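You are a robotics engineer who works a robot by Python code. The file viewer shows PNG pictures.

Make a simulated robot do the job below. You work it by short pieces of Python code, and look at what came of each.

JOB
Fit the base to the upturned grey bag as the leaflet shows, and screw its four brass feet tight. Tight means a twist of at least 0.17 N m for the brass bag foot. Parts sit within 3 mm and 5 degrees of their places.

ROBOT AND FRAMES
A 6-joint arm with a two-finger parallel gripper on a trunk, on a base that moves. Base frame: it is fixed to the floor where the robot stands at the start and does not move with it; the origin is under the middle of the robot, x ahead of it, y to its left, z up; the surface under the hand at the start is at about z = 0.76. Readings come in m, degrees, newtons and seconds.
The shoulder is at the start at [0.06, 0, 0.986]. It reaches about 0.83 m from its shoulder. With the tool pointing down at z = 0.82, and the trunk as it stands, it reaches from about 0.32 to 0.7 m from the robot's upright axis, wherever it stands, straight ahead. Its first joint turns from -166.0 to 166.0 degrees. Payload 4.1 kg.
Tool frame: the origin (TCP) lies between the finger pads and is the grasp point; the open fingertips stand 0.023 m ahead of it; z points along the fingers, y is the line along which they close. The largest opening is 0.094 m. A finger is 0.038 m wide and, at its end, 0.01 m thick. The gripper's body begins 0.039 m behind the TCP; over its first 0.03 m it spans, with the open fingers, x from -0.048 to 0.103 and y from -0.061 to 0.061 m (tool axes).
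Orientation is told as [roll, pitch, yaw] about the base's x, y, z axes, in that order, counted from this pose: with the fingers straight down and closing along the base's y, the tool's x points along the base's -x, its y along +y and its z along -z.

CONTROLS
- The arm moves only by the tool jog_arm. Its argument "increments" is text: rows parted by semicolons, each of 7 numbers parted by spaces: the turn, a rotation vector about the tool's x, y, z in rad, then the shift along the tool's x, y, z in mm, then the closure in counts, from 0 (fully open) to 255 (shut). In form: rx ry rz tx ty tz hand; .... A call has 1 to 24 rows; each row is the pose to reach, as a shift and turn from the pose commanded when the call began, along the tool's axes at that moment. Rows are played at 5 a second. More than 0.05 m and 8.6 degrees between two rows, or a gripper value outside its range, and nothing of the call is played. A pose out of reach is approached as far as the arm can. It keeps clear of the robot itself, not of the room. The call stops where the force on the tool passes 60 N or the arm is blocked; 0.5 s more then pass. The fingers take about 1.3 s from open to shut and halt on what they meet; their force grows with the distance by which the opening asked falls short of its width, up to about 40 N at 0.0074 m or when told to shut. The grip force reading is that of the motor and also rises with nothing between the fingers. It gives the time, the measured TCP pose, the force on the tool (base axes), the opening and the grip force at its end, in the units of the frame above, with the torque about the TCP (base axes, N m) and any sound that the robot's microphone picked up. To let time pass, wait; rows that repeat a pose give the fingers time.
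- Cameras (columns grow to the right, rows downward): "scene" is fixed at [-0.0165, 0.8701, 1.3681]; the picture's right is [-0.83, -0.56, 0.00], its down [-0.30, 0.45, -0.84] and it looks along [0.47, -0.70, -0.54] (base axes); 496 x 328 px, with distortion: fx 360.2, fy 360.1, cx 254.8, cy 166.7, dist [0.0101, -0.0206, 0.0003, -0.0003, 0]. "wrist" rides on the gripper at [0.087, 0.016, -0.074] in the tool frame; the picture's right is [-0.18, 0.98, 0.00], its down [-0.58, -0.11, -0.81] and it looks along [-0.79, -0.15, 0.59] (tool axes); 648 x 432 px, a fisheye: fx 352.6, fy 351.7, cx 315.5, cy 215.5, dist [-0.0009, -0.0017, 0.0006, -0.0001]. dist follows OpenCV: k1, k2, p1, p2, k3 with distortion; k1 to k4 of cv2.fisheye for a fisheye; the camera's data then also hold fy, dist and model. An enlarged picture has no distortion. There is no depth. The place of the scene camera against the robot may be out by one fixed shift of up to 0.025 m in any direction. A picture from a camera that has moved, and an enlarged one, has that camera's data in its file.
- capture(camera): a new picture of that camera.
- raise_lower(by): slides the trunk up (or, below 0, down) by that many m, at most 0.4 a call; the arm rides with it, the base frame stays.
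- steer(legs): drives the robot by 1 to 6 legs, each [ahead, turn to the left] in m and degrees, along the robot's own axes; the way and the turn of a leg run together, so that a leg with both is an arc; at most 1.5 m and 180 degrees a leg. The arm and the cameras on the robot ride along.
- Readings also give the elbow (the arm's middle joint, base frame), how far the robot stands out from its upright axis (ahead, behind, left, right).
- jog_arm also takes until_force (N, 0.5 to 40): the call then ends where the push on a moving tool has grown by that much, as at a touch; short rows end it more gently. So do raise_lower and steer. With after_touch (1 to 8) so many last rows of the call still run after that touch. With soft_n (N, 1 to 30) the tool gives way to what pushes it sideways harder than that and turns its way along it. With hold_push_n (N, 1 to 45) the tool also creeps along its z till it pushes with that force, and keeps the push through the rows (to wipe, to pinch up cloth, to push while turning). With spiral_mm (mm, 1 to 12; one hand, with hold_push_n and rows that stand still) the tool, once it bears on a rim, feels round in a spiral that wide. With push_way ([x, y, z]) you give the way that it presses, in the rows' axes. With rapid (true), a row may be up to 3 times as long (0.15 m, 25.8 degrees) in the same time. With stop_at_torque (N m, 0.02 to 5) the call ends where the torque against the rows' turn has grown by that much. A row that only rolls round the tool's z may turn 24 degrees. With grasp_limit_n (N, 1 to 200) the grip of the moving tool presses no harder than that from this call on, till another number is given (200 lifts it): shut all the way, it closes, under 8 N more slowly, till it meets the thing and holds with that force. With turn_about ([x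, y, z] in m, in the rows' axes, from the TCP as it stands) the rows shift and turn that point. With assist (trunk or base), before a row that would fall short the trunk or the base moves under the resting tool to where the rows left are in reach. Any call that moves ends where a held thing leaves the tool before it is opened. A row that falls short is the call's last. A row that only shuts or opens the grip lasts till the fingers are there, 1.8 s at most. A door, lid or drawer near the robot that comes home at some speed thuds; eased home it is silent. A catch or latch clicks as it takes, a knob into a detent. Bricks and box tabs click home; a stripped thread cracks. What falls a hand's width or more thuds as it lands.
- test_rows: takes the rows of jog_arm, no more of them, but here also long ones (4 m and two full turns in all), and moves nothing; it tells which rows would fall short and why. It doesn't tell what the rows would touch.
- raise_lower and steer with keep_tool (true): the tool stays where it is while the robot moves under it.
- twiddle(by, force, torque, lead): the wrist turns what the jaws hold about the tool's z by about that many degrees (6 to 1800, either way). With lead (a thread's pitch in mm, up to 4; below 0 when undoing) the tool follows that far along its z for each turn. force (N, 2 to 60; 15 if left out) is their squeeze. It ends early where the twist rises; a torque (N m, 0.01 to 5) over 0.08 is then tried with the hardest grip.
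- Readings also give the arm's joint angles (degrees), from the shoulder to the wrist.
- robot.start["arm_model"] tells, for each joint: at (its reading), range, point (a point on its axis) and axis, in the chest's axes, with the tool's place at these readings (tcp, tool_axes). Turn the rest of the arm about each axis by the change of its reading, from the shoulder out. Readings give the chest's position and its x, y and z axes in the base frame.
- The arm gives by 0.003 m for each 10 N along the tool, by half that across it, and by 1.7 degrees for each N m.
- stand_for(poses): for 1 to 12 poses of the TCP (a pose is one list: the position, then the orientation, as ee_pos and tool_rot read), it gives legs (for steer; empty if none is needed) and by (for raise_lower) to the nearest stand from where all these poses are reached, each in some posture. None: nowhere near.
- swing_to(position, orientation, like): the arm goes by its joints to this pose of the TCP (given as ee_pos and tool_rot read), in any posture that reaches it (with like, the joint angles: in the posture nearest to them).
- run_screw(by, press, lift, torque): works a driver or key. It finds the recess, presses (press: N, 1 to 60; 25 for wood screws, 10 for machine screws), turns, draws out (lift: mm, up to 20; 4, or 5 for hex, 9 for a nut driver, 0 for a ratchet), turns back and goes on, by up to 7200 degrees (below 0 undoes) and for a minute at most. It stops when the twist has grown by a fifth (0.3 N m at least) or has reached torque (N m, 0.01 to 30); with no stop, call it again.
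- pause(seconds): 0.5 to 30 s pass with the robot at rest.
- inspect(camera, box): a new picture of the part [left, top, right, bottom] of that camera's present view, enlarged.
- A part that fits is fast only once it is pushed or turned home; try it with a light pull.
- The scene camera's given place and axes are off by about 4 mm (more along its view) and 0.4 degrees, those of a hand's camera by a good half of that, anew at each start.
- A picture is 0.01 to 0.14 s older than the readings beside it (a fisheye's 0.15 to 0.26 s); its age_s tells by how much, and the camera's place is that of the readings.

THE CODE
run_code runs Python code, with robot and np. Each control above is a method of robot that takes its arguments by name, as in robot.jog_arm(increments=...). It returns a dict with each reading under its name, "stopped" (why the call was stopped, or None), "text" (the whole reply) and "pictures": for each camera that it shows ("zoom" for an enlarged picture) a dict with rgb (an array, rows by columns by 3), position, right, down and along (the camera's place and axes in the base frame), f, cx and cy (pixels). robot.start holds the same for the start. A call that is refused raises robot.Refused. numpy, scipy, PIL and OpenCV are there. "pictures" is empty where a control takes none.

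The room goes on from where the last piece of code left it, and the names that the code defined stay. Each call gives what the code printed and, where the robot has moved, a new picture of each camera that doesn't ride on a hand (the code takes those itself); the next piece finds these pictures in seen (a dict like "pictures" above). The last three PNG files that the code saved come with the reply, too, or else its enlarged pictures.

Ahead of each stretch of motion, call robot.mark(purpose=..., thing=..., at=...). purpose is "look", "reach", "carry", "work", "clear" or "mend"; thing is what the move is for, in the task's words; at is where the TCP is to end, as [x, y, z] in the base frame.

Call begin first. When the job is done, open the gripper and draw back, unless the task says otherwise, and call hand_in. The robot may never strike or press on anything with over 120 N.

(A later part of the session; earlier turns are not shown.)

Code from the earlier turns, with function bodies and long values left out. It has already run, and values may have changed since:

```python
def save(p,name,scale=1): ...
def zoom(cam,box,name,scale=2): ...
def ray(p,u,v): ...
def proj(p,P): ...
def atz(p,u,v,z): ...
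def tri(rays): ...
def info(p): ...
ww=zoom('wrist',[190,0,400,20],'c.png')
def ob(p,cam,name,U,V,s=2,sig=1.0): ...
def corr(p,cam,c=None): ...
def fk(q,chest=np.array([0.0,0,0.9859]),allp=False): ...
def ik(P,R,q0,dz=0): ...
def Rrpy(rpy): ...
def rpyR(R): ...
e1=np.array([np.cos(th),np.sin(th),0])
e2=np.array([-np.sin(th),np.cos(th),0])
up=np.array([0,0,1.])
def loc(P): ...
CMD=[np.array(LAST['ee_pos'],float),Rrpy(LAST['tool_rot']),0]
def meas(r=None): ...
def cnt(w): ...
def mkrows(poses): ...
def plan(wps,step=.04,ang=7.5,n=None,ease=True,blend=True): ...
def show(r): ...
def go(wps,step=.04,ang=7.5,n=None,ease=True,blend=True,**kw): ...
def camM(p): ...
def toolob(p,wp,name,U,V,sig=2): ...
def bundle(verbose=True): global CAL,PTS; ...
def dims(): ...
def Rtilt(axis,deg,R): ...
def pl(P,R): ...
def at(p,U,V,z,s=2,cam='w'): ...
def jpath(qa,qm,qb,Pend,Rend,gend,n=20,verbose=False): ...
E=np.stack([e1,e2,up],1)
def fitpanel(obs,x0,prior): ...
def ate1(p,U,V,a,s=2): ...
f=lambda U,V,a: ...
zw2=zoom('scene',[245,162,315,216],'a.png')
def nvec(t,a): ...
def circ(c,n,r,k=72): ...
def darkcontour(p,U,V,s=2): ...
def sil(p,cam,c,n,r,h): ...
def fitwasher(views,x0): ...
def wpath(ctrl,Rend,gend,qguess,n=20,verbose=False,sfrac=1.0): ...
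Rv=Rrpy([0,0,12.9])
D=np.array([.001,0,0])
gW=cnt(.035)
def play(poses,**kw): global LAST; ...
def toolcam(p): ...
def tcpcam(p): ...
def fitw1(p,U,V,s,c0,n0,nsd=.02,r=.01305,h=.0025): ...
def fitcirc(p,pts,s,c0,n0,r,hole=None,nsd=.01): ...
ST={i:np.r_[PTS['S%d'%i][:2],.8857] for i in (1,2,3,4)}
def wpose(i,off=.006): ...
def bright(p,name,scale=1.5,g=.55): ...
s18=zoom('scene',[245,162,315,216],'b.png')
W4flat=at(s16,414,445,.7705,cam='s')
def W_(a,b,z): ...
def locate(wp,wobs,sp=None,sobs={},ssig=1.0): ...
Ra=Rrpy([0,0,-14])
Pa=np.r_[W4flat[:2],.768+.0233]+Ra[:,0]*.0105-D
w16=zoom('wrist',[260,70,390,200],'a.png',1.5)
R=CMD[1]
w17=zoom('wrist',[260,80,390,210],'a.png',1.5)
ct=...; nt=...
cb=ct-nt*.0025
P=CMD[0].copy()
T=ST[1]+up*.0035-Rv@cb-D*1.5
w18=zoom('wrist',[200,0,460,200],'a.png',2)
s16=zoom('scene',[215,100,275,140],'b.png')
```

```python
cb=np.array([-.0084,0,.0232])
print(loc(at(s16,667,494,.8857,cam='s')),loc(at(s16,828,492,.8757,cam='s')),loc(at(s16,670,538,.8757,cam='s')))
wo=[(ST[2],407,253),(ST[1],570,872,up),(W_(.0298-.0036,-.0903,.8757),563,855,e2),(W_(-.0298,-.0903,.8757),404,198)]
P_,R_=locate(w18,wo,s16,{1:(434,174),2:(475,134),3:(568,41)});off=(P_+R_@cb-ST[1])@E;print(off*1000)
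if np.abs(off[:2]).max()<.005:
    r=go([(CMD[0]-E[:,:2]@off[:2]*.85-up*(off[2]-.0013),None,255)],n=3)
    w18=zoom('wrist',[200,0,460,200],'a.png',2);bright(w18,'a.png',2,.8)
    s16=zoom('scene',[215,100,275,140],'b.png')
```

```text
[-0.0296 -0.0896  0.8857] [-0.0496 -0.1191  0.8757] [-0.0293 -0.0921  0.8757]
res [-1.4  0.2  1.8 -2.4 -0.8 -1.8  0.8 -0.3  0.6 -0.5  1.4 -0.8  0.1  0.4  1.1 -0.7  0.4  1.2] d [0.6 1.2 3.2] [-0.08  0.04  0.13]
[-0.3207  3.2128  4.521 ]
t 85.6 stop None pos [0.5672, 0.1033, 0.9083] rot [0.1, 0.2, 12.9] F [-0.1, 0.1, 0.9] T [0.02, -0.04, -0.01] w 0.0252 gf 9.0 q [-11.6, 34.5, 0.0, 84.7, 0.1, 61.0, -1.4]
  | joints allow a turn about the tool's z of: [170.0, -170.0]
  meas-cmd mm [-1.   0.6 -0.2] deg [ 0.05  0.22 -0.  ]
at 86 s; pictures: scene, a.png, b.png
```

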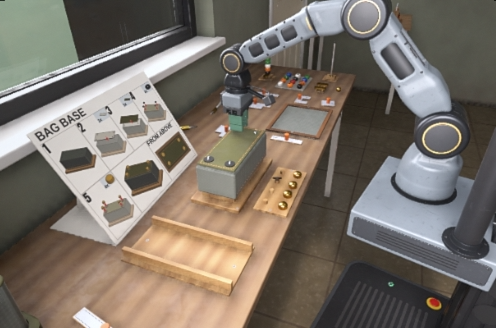

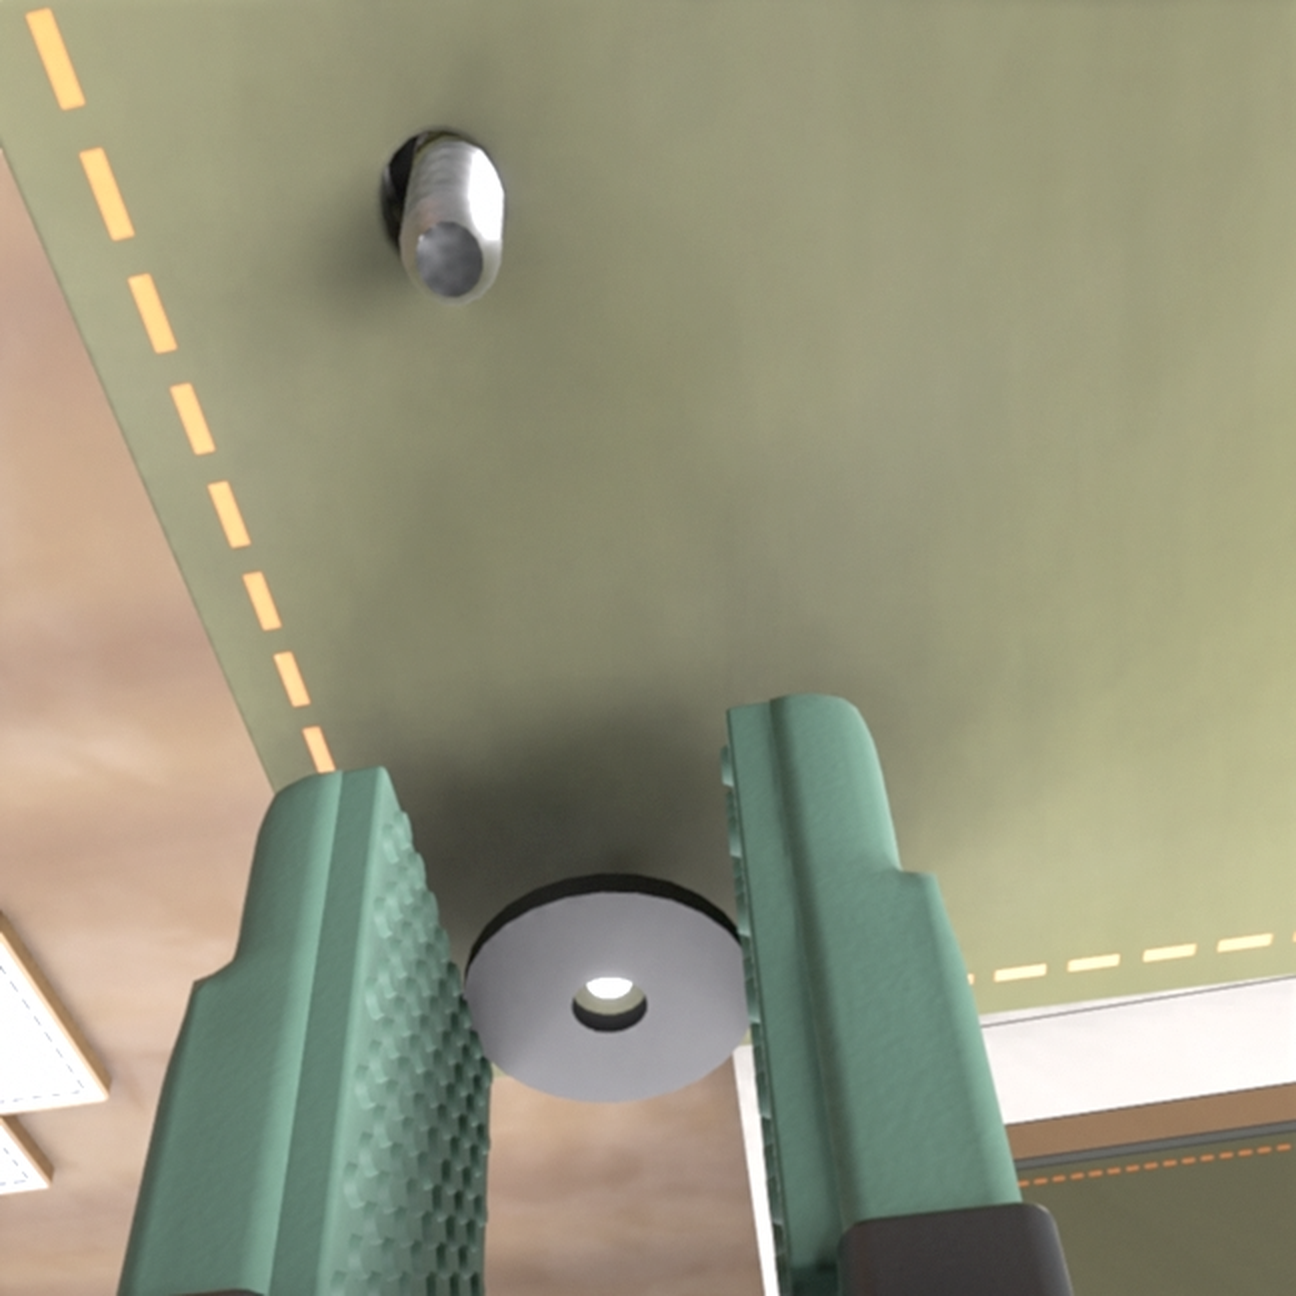

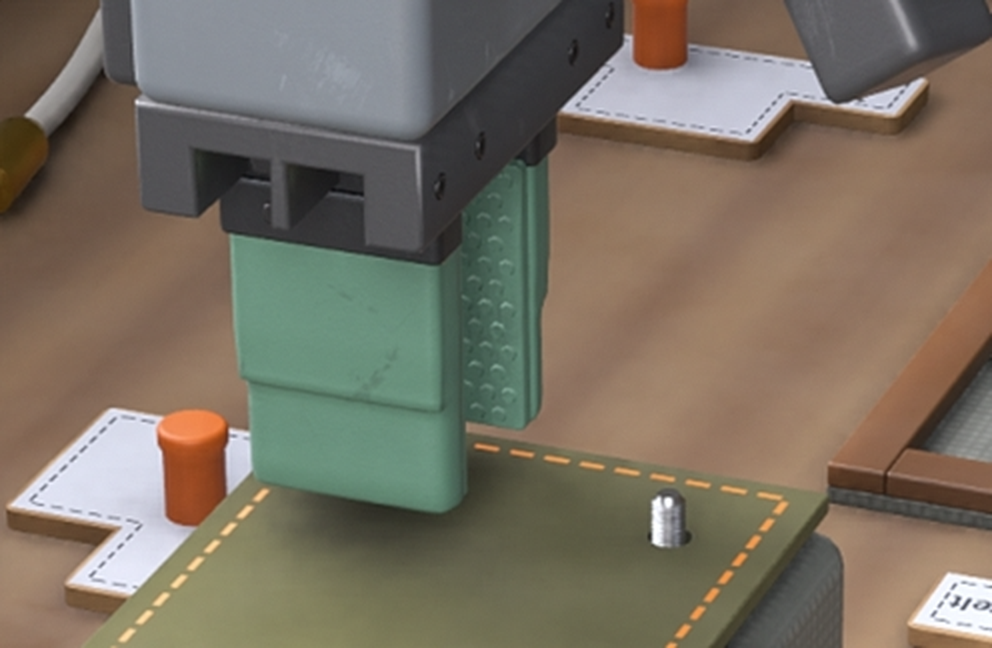

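```python
wo=[(ST[2],450,260),(ST[1],609,982),(W_(-.0298,-.0903,.8757),443,197)]
P_,R_=locate(w18,wo,s16,{1:(439,186),2:(480,145),3:(573,52),4:(609,15)});off=(P_+R_@cb-ST[1])@E;print(off*1000)
if np.abs(off[:2]).max()<.002:
    P=CMD[0]-E[:,:2]@off[:2];R=CMD[1];g=off[2]
    r=play([(P-up*d,R,255) for d in (g*.6,g+.0015,g+.0035,g+.006,g+.008)],until_force=5)
    w19=zoom('wrist',[260,80,390,210],'a.png',1.2)
```

```text
res [-0.6 -0.6 -0.3 -1.6  0.4  0.   0.8  0.4  0.6  0.9  1.3  0.7  1.7  1.   0.3  0.5  0.1 -0.7  2.   0.3] d [1.1 1.3 0.4] [-0.08  0.23  0.03]
[ 0.26   -0.0766  0.6098]
t 86.8 stop None pos [0.5664, 0.1052, 0.9021] rot [0.1, 0.2, 12.9] F [-3.1, -1.5, 2.6] T [0.0, 0.0, -0.04] w 0.0253 gf 9.5 q [-11.6, 35.1, 0.0, 85.1, 0.1, 60.1, -1.3]
  | joints allow a turn about the tool's z of: [170.0, -170.0]
  meas-cmd mm [-1.6  2.5  2.2] deg [ 0.05  0.22 -0.  ]
at 87 s; pictures: scene, a.png
```

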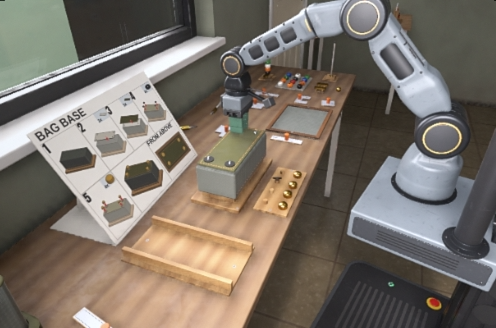

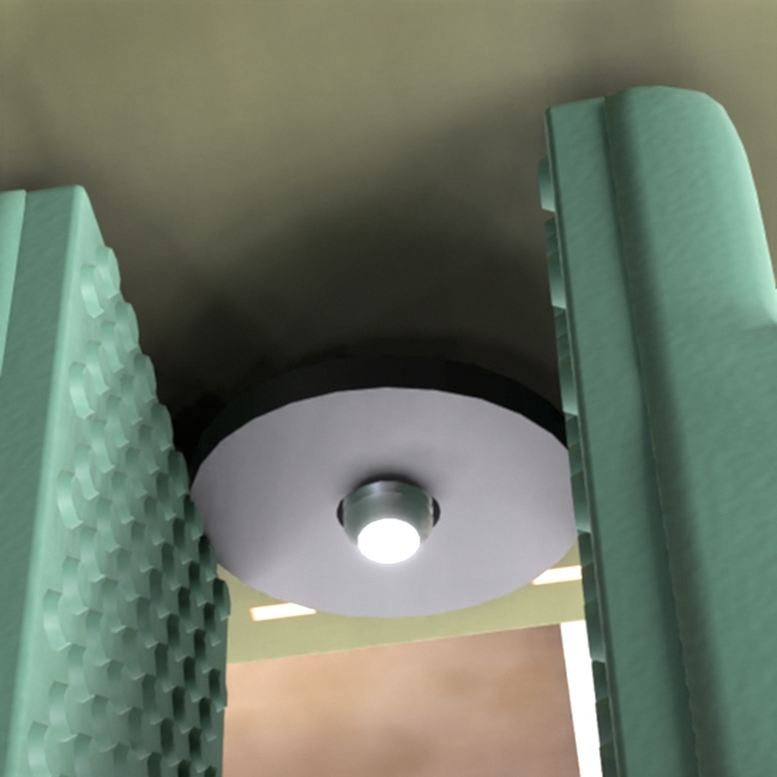

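```python
FT={}
for i,(a,b) in {1:((704.5,153),(124,428)),2:((651,275),(384,250)),3:((587,386),(642,107))}.items():
    P_,e=tri([ray(corr(zw2,'s'),a[0]/2-.25,a[1]/2-.25),ray(corr(ww,'w'),b[0]/2-.25,b[1]/2-.25)]);FT[i]=P_;print(i,loc(P_),e)
FT[4]=at(s18,531,524,FT[3][2],cam='s');print(loc(FT[4]),'dia',np.linalg.norm(at(zw2,533,392,.775,cam='s')-at(zw2,642,392,.775,cam='s')))
gW2=cnt(.032)
P=CMD[0]-e1*.0004;R=CMD[1]
robot.mark(purpose='clear',thing='washer',at=list(map(float,P+up*.02)))
r=play([(P,R,gW2),(P,R,gW2),(P+up*.006,R,gW2),(P+up*.02,R,gW2)])
w15=zoom('wrist',[260,30,390,160],'c.png',1.2)
Pa,Ra=wpose(2,.005);print(loc(Pa),Ra.T@(FT[2]-Pa-D),Ra.T@(FT[1]-Pa-D))
```

```text
1 [-0.1653 -0.0739  0.7745] [np.float64(7.284103612864691e-05), np.float64(7.284103612852964e-05)]
2 [-0.1672 -0.0202  0.7748] [np.float64(7.691860505473425e-05), np.float64(7.691860505477723e-05)]
3 [-0.1655  0.0252  0.7743] [np.float64(0.00013571412300356978), np.float64(0.00013571412300352698)]
[-0.1681  0.0764  0.7743] dia 0.024215303904162603
t 88.5 stop None pos [0.566, 0.1038, 0.9188] rot [0.0, 0.2, 12.9] F [-0.1, -0.3, 0.0] T [-0.01, -0.01, 0.02] w 0.0322 gf 0.1 q [-11.6, 33.5, 0.0, 84.5, 0.0, 62.2, -1.4]
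  | joints allow a turn about the tool's z of: [170.0, -170.0]
  meas-cmd mm [-1.6  1.2 -1.1] deg [-0.04  0.19  0.  ]
[-0.1198 -0.0267  0.7965] [ 0.0214 -0.044   0.0217] [-0.0302 -0.0587  0.022 ]
at 89 s; pictures: scene, c.png
```

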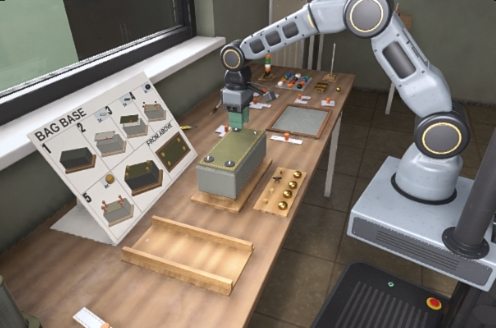

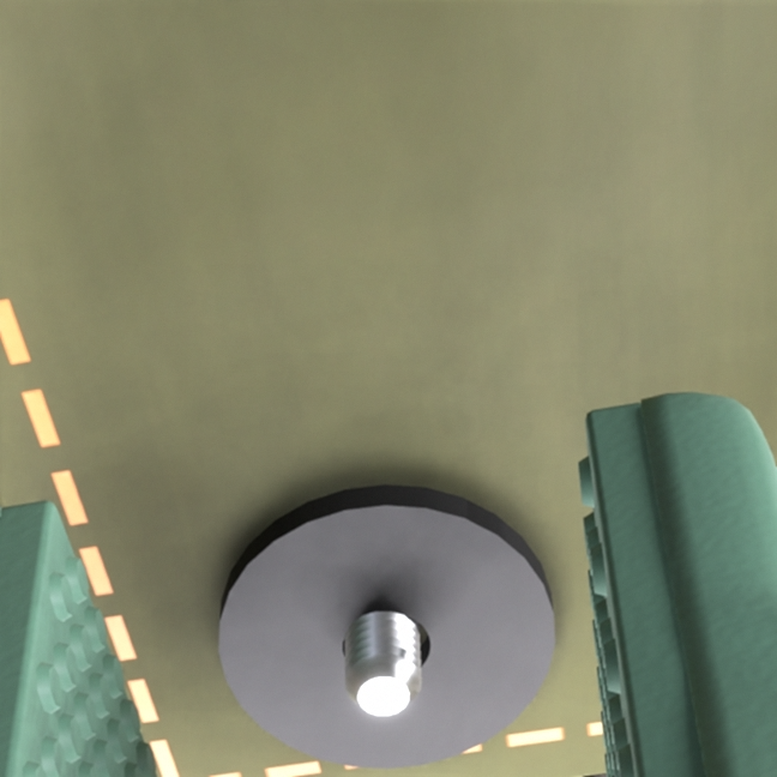

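```python
robot.mark(purpose='reach',thing='washer',at=list(map(float,Pa)))
r=go([(np.r_[(Pa-e1*.004)[:2],.93],Rrpy([0,0,-48]),gW2),(Pa-e1*.002+up*.07,Ra,gW2),(Pa+up*.010,Ra,gW2)],step=.028)
w16=zoom('wrist',[260,60,390,190],'a.png',1.5);bright(w16,'a.png',1.5,.7)
s16=zoom('scene',[235,135,325,205],'b.png')
```

```text
t 91.8 stop None pos [0.4146, 0.1343, 0.8064] rot [-0.1, -0.3, -58.9] F [0.5, 0.2, 0.2] T [-0.01, 0.02, -0.01] w 0.0322 gf 0.2 q [-20.9, 25.5, 0.0, 121.9, -0.5, 32.7, 80.3]
  | joints allow a turn about the tool's z of: [90.0, -250.0]
  meas-cmd mm [-1.9 -0.6 -0.1] deg [-0.31 -0.07  0.21]
at 92 s; pictures: scene, a.png, b.png
```

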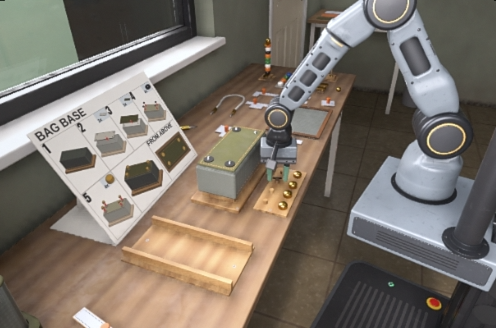

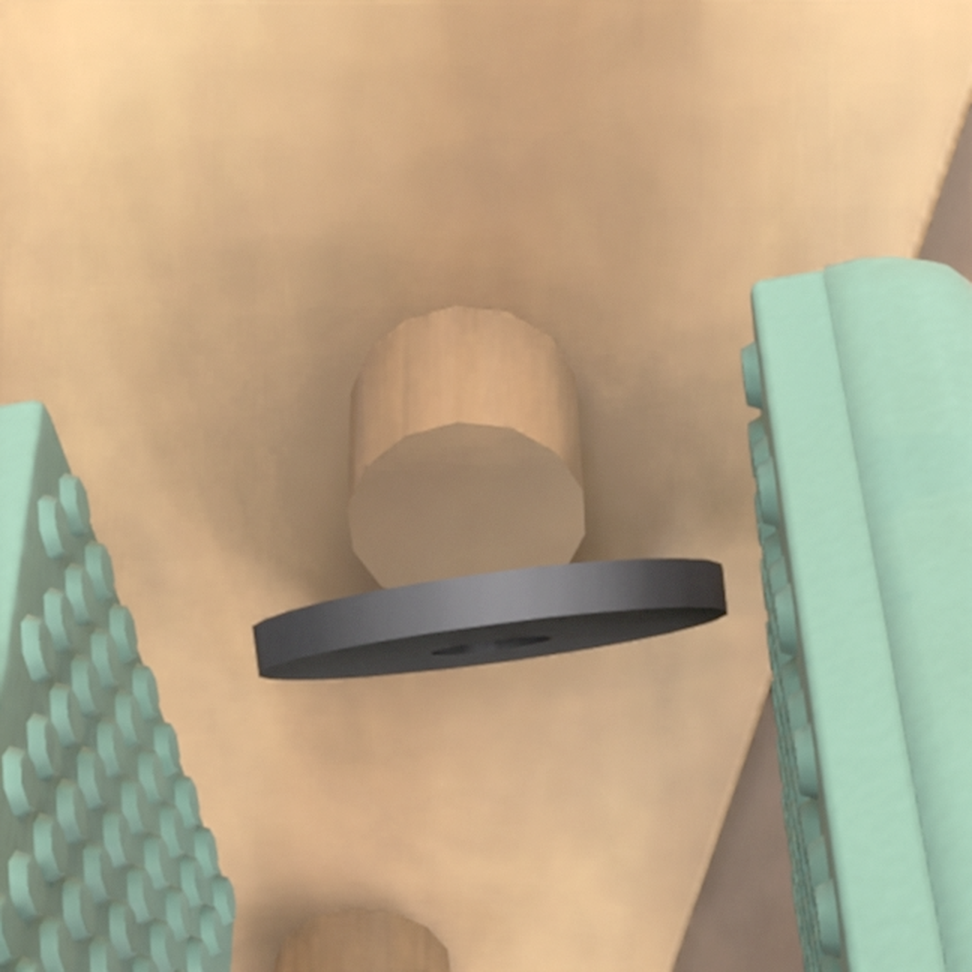

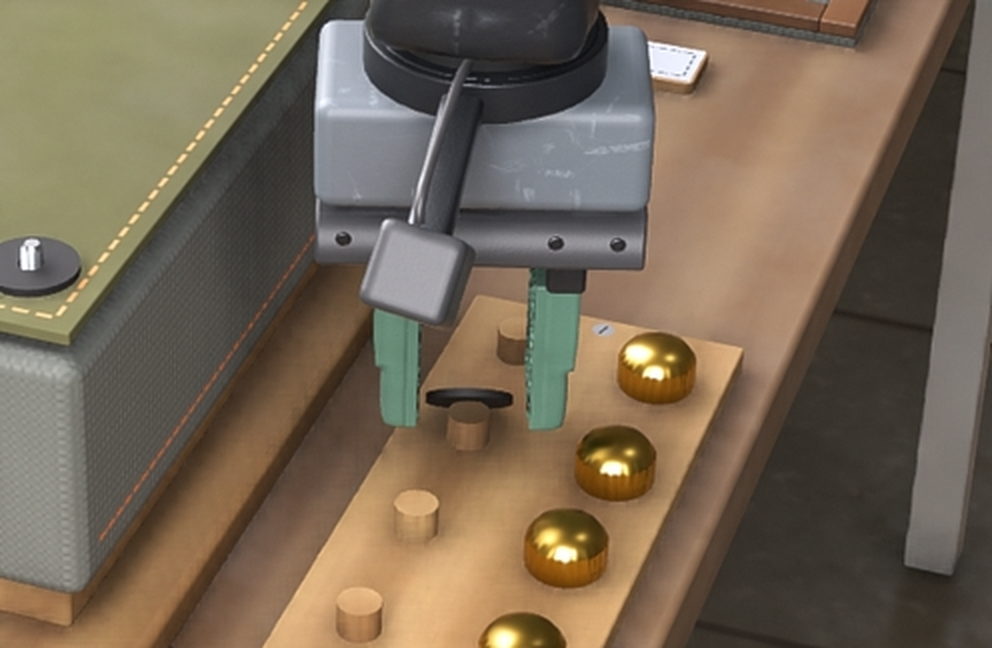

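```python
def byends(p,a,b,s,dia=.0264):
    q=corr(toolcam(p),'w');o,d1=ray(q,(a[0]+.5)/s-.5,(a[1]+.5)/s-.5);o,d2=ray(q,(b[0]+.5)/s-.5,(b[1]+.5)/s-.5)
    m=(d1+d2)/np.linalg.norm(d1+d2);return o+m*dia/2/np.sin(np.arccos(d1@d2)/2)
c=byends(w16,(260,676),(727,613),1.5);print(c)
T=CMD[0]+CMD[1]@np.array([0,c[1],0])-up*.0085
r=go([(T,None,None)],n=3)
w17=zoom('wrist',[260,70,390,200],'b.png',1.2)
r=play([(T,CMD[1],255)],grasp_limit_n=10)
w17=zoom('wrist',[260,70,390,200],'a.png',1.5);bright(w17,'a.png',1.5,.7)
s16=zoom('scene',[250,155,310,195],'c.png')
```

```text
[-0.0059  0.0011  0.0289]
t 92.7 stop None pos [0.414, 0.1362, 0.7957] rot [-0.1, -0.3, -59.0] F [0.2, 0.4, 0.0] T [0.0, -0.04, 0.03] w 0.0322 gf 0.0 q [-21.1, 27.1, 0.0, 121.6, -0.5, 31.4, 80.5]
  | joints allow a turn about the tool's z of: [90.0, -250.0]
  meas-cmd mm [-3.4  0.7 -2.3] deg [-0.31 -0.07  0.11]
t 93.7 stop None pos [0.414, 0.1364, 0.7959] rot [0.0, -0.2, -58.9] F [0.7, 0.5, -0.6] T [-0.04, 0.03, 0.01] w 0.0265 gf 9.8 q [-21.2, 27.1, 0.0, 121.5, -0.6, 31.5, 80.6]
  | mean force: [-0.08, 0.01, 0.01] | joints allow a turn about the tool's z of: [90.0, -250.0]
  meas-cmd mm [-3.4  0.9 -2.1] deg [-0.17 -0.1   0.21]
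at 94 s; pictures: scene, b.png, a.png, c.png
```

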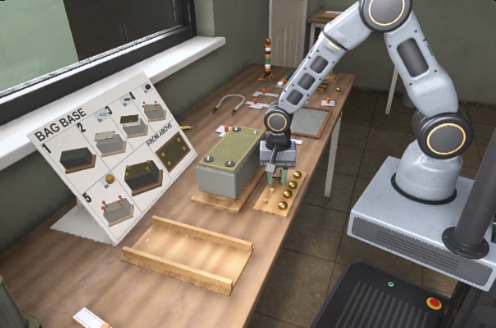

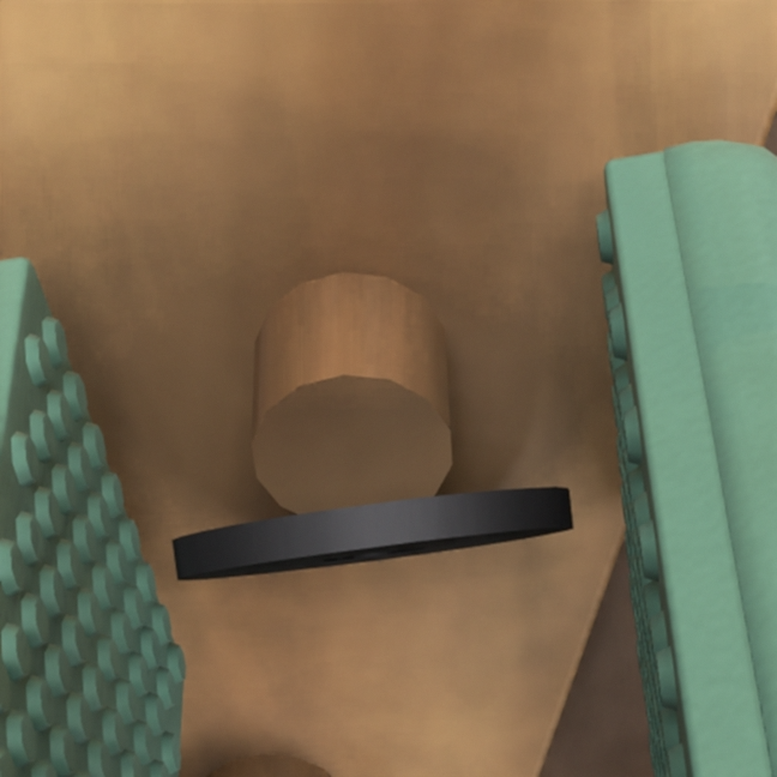

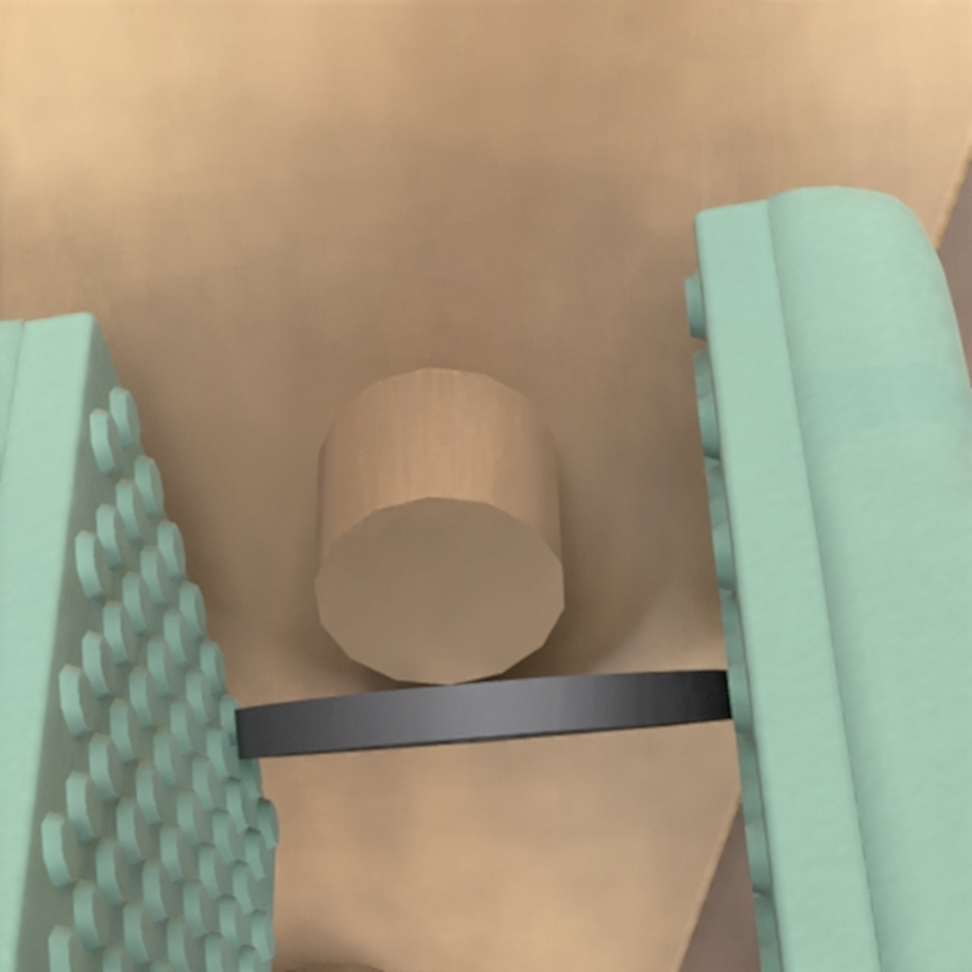

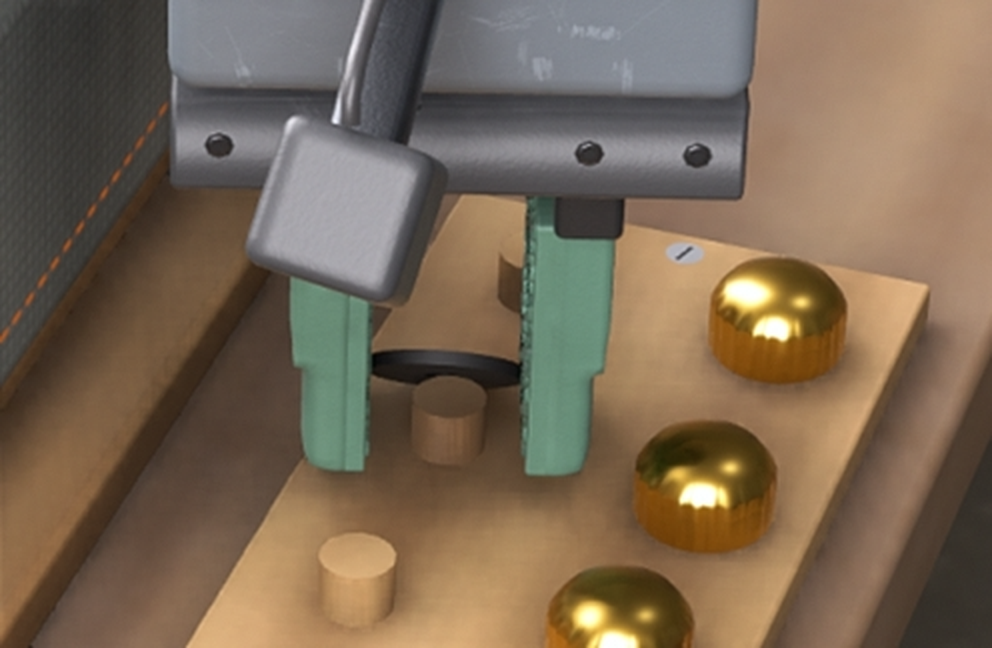

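```python
c=byends(w17,(240,759),(731,717),1.5);print(c)
P=CMD[0].copy()
T=np.r_[(ST[2]+e2*.035-e1*.005-D)[:2],.909]
robot.mark(purpose='carry',thing='washer',at=list(map(float,np.r_[ST[2][:2],.9])))
r=go([(P+up*.04,None,255),(np.r_[(P+e1*.008-e2*.005)[:2],.927],Rrpy([0,0,-25]),255),(T+up*.016-e1*.008,Rrpy([0,0,9]),255),(T,Rv,255)],step=.028)
r=play([(T-up*d,Rv,255) for d in (.003,.0055,.0075,.009,.0105,.012,.0135,.015)],until_force=9)
w17=zoom('wrist',[260,70,390,200],'a.png',1.5);bright(w17,'a.png',1.5,.7)
```

```text
[-0.0085 -0.      0.0187]
t 96.7 stop None pos [0.5033, 0.1282, 0.9072] rot [0.0, 0.2, 13.0] F [1.0, -0.2, -1.0] T [0.03, 0.0, 0.05] w 0.0264 gf 9.6 q [-16.0, 25.3, 0.0, 99.8, 0.1, 55.2, 2.9]
  | joints allow a turn about the tool's z of: [170.0, -170.0]
  meas-cmd mm [-1.2  1.3 -1.8] deg [-0.04  0.19  0.1 ]
t 98.8 stop stopped in row 8: the force on the tool changed by as much as was asked; the commanded pose now lies on the row's line, as far along as the tool got pos [0.5038, 0.1284, 0.9001] rot [-0.1, 0.1, 12.8] F [0.3, 0.6, 0.9] T [0.0, -0.02, -0.03] w 0.0264 gf 10.2 q [-16.1, 25.8, 0.0, 100.4, 0.0, 53.8, 3.2]
  | joints allow a turn about the tool's z of: [170.0, -170.0]
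  meas-cmd mm [0. 0. 0.] deg [0. 0. 0.]
at 99 s; pictures: scene, a.png
```

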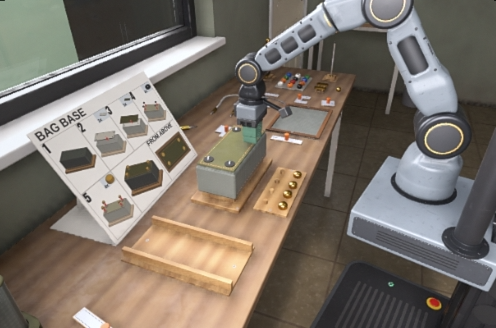

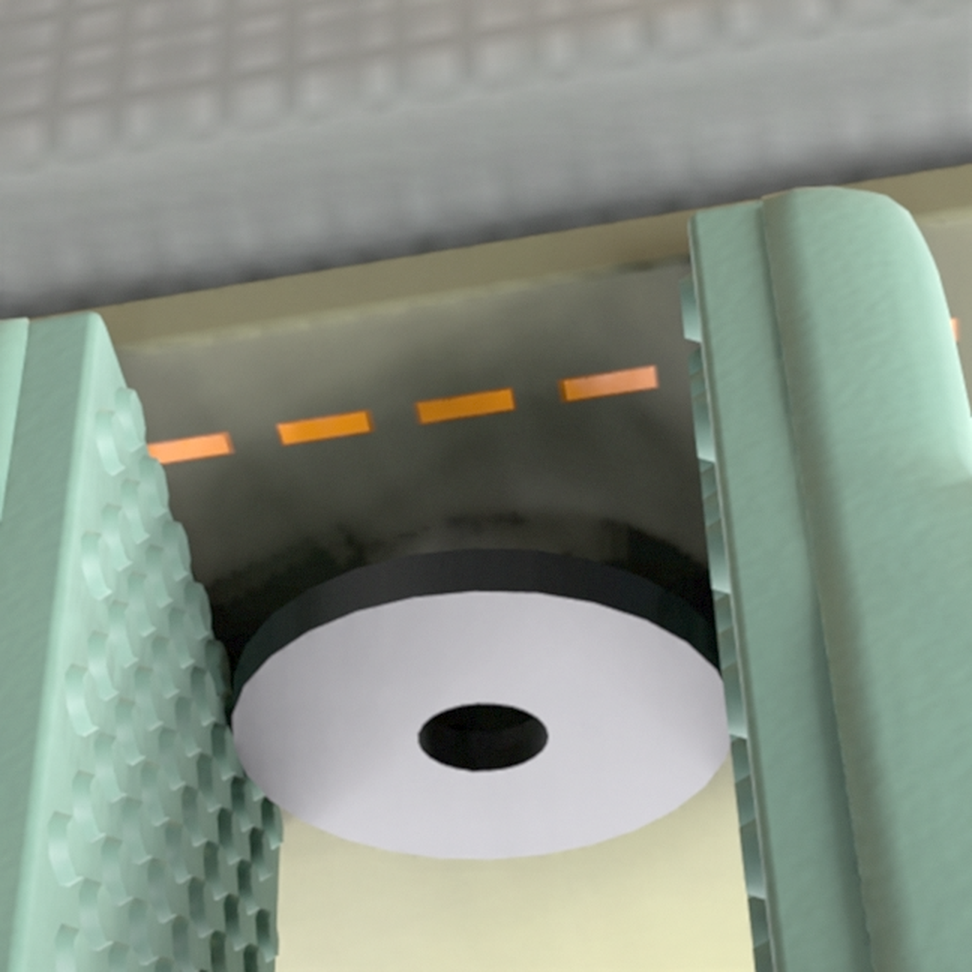

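```python
ct,nt=fitcirc(w17,[(232,725),(262,665),(340,617),(480,590),(620,612),(700,655),(728,745),(680,800),(590,845),(480,859),(360,841),(270,787)],1.5,[-.007,0,.0175],[-.22,0,-.975],.01315,(483,737),.2);print(ct,nt,np.degrees(np.arcsin(nt[:2])))
cb=ct-nt*.0025+np.array([-.0005,-.0001,.0005])
Rp=Rtilt(e2,-4,Rv);print(Rp@nt@E)
P=CMD[0].copy();T=ST[2]+up*.0035-Rp@cb-D*2
r=go([(P+up*.018-e2*.002,Rtilt(e2,-2,Rv),255),(T+up*.008,Rp,255),(T,Rp,255)],step=.009)
w18=zoom('wrist',[190,60,410,260],'a.png',2);bright(w18,'a.png',2,.8)
s16=zoom('scene',[225,103,285,143],'b.png')
```

```text
rms 1.1673757190239007
[-0.0073  0.0001  0.0177] [-0.2043 -0.0491 -0.9772] [-11.7906  -2.815 ]
[ 0.1357 -0.0491  0.989 ]
t 100.8 stop None pos [0.5066, 0.0903, 0.9085] rot [-0.2, -4.0, 12.9] F [0.3, 0.5, -0.3] T [-0.01, 0.01, 0.03] w 0.0264 gf 10.4 q [-11.5, 22.2, 0.0, 104.3, -0.2, 49.5, -1.3]
  | joints allow a turn about the tool's z of: [170.0, -170.0]
  meas-cmd mm [-1.2 -1.5 -0.8] deg [-0.19 -0.04 -0.01]
at 101 s; pictures: scene, a.png, b.png
```

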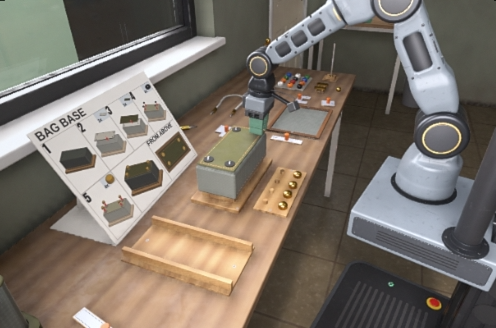

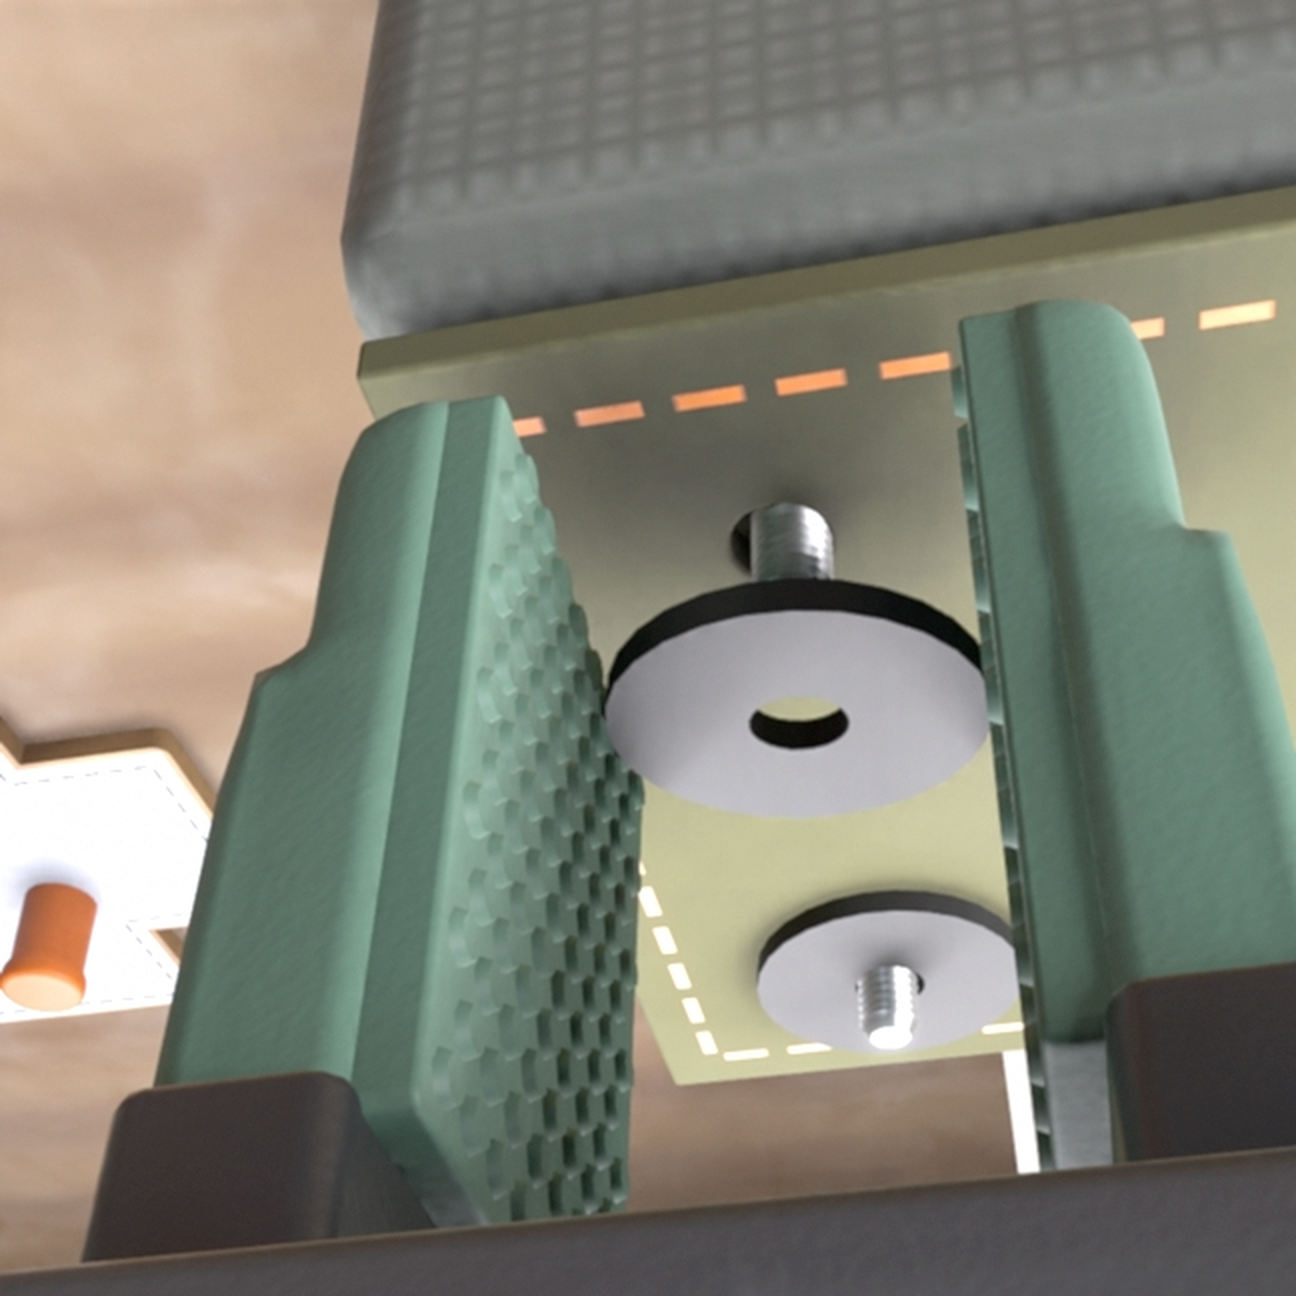

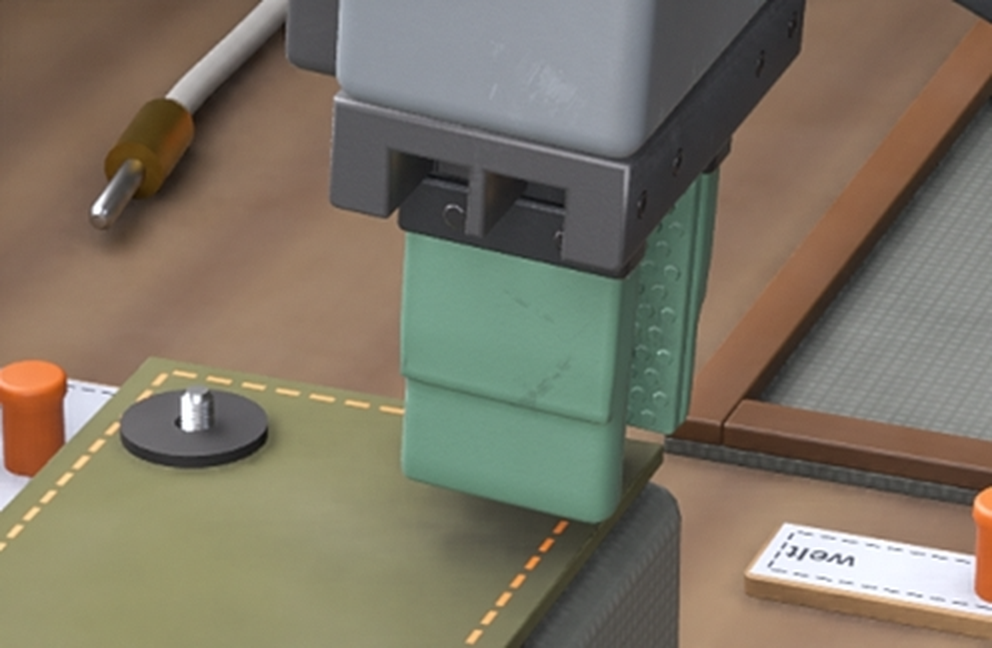

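```python
wo=[(ST[1],890,1037),(ST[2],793,570,up),(W_(-.0298,-.0904,.8757),782,543),(W_(-.0505,-.1163,.8757),358,377),(W_(.0508,-.1163,.8757),677,1085)]
P_,R_=locate(w18,wo,s16,{1:(641,202),2:(677,161),3:(760,63),4:(793,24)});off=(P_+R_@cb-ST[2])@E;print(off*1000)
if np.abs(off[:2]).max()<.005:
    r=go([(CMD[0]-E[:,:2]@off[:2]*.85-up*(off[2]-.0013),None,255)],n=3)
    w18=zoom('wrist',[190,60,410,260],'a.png',2);bright(w18,'a.png',2,.8)
    s16=zoom('scene',[225,103,285,143],'b.png')
```

```text
res [ 1.9  4.6  0.9 -0.1 -1.4 -2.8 -1.  -0.6 -0.3  0.4 -0.2  0.6 -0.9  1.2 -1.3  1.2 -1.1  0.5  0.5  1.1 -0.5 -1.8  0. ] d [1.9 1.  3.3] [-0.05 -0.21  0.01]
[-0.7656  0.0814  5.6492]
t 101.7 stop None pos [0.5068, 0.09, 0.904] rot [-0.2, -4.1, 12.9] F [-0.1, 0.1, 0.3] T [0.01, -0.02, -0.04] w 0.0264 gf 10.9 q [-11.5, 22.7, 0.0, 104.5, -0.2, 48.7, -1.3]
  | joints allow a turn about the tool's z of: [170.0, -170.0]
  meas-cmd mm [-1.6 -1.9 -0.9] deg [-0.17 -0.14 -0.01]
at 102 s; pictures: scene, a.png, b.png
```

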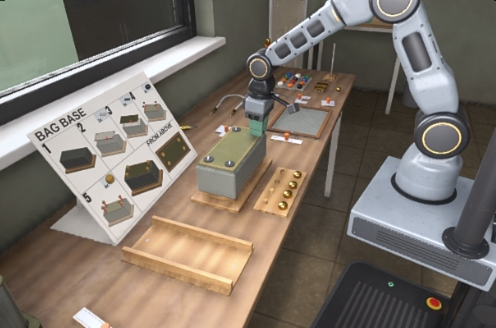

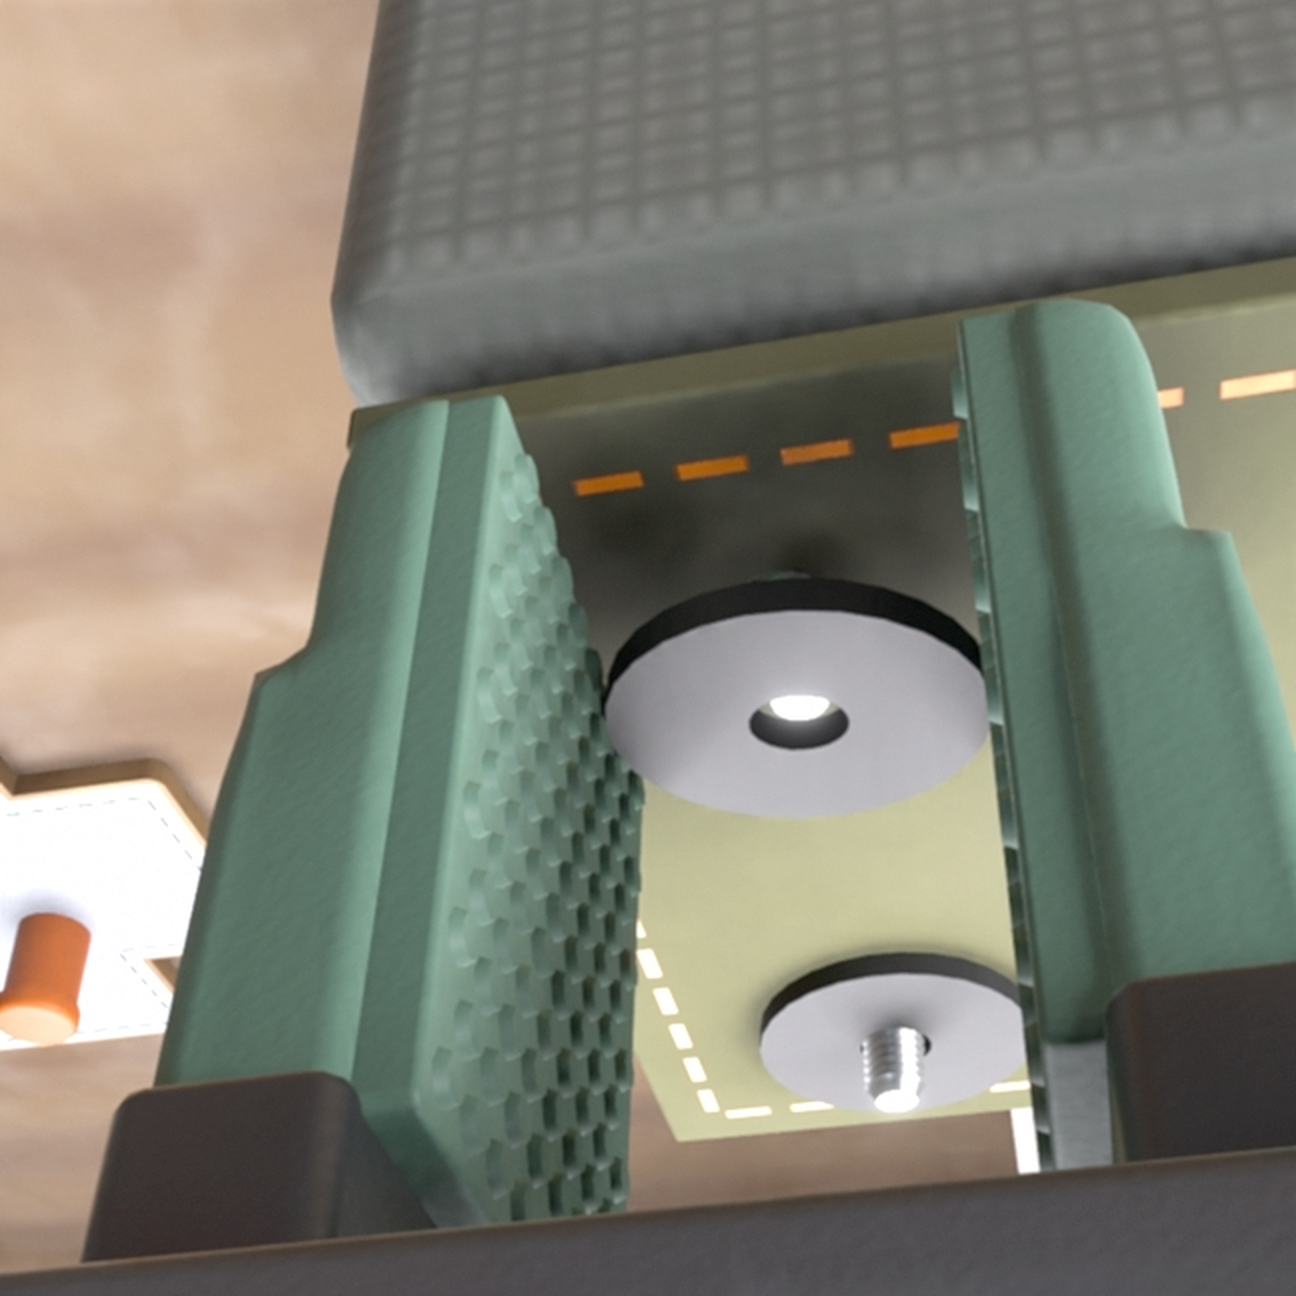

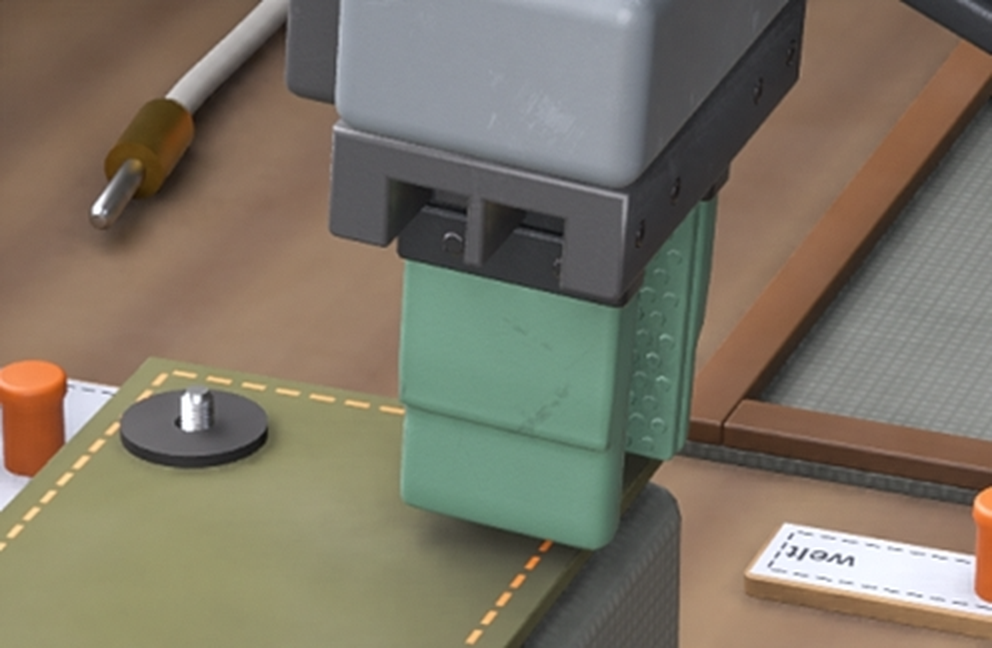

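```python
wo=[(ST[1],896,1100),(ST[2],800,701),(W_(.0508,-.1163,.8757),678,1141)]
P_,R_=locate(w18,wo,s16,{1:(639,231),2:(675,189),3:(758,91),4:(791,53)});off=(P_+R_@cb-ST[2])@E;print(off*1000)
if np.abs(off[:2]).max()<.002:
    P=CMD[0]-E[:,:2]@off[:2]*.5;R=CMD[1]
    r=play([(P-up*d,R,255) for d in (.001,.0025,.004,.005)],until_force=5)
    w19=zoom('wrist',[260,80,390,210],'a.png',1.2)
```

```text
res [ 1.1  1.2  0.1  0.3 -1.2 -2.5 -0.3  0.6 -0.2  0.4  0.4  0.1  0.4 -0.2  0.5  0.7  0.4  0.4  1.5 -0.2] d [1.9 1.6 1.3] [ 0.05  0.17 -0.02]
[-0.5336 -0.0234 -0.4062]
t 102.8 stop None pos [0.5075, 0.0917, 0.8999] rot [-0.2, -4.0, 12.9] F [-3.1, -2.0, 2.6] T [0.03, 0.13, 0.03] w 0.0264 gf 9.9 q [-11.6, 23.2, 0.0, 104.5, -0.2, 48.3, -1.2]
  | joints allow a turn about the tool's z of: [170.0, -170.0]
  meas-cmd mm [-1.2 -0.3 -0. ] deg [-0.19 -0.04 -0.01]
at 103 s; pictures: scene, a.png
```

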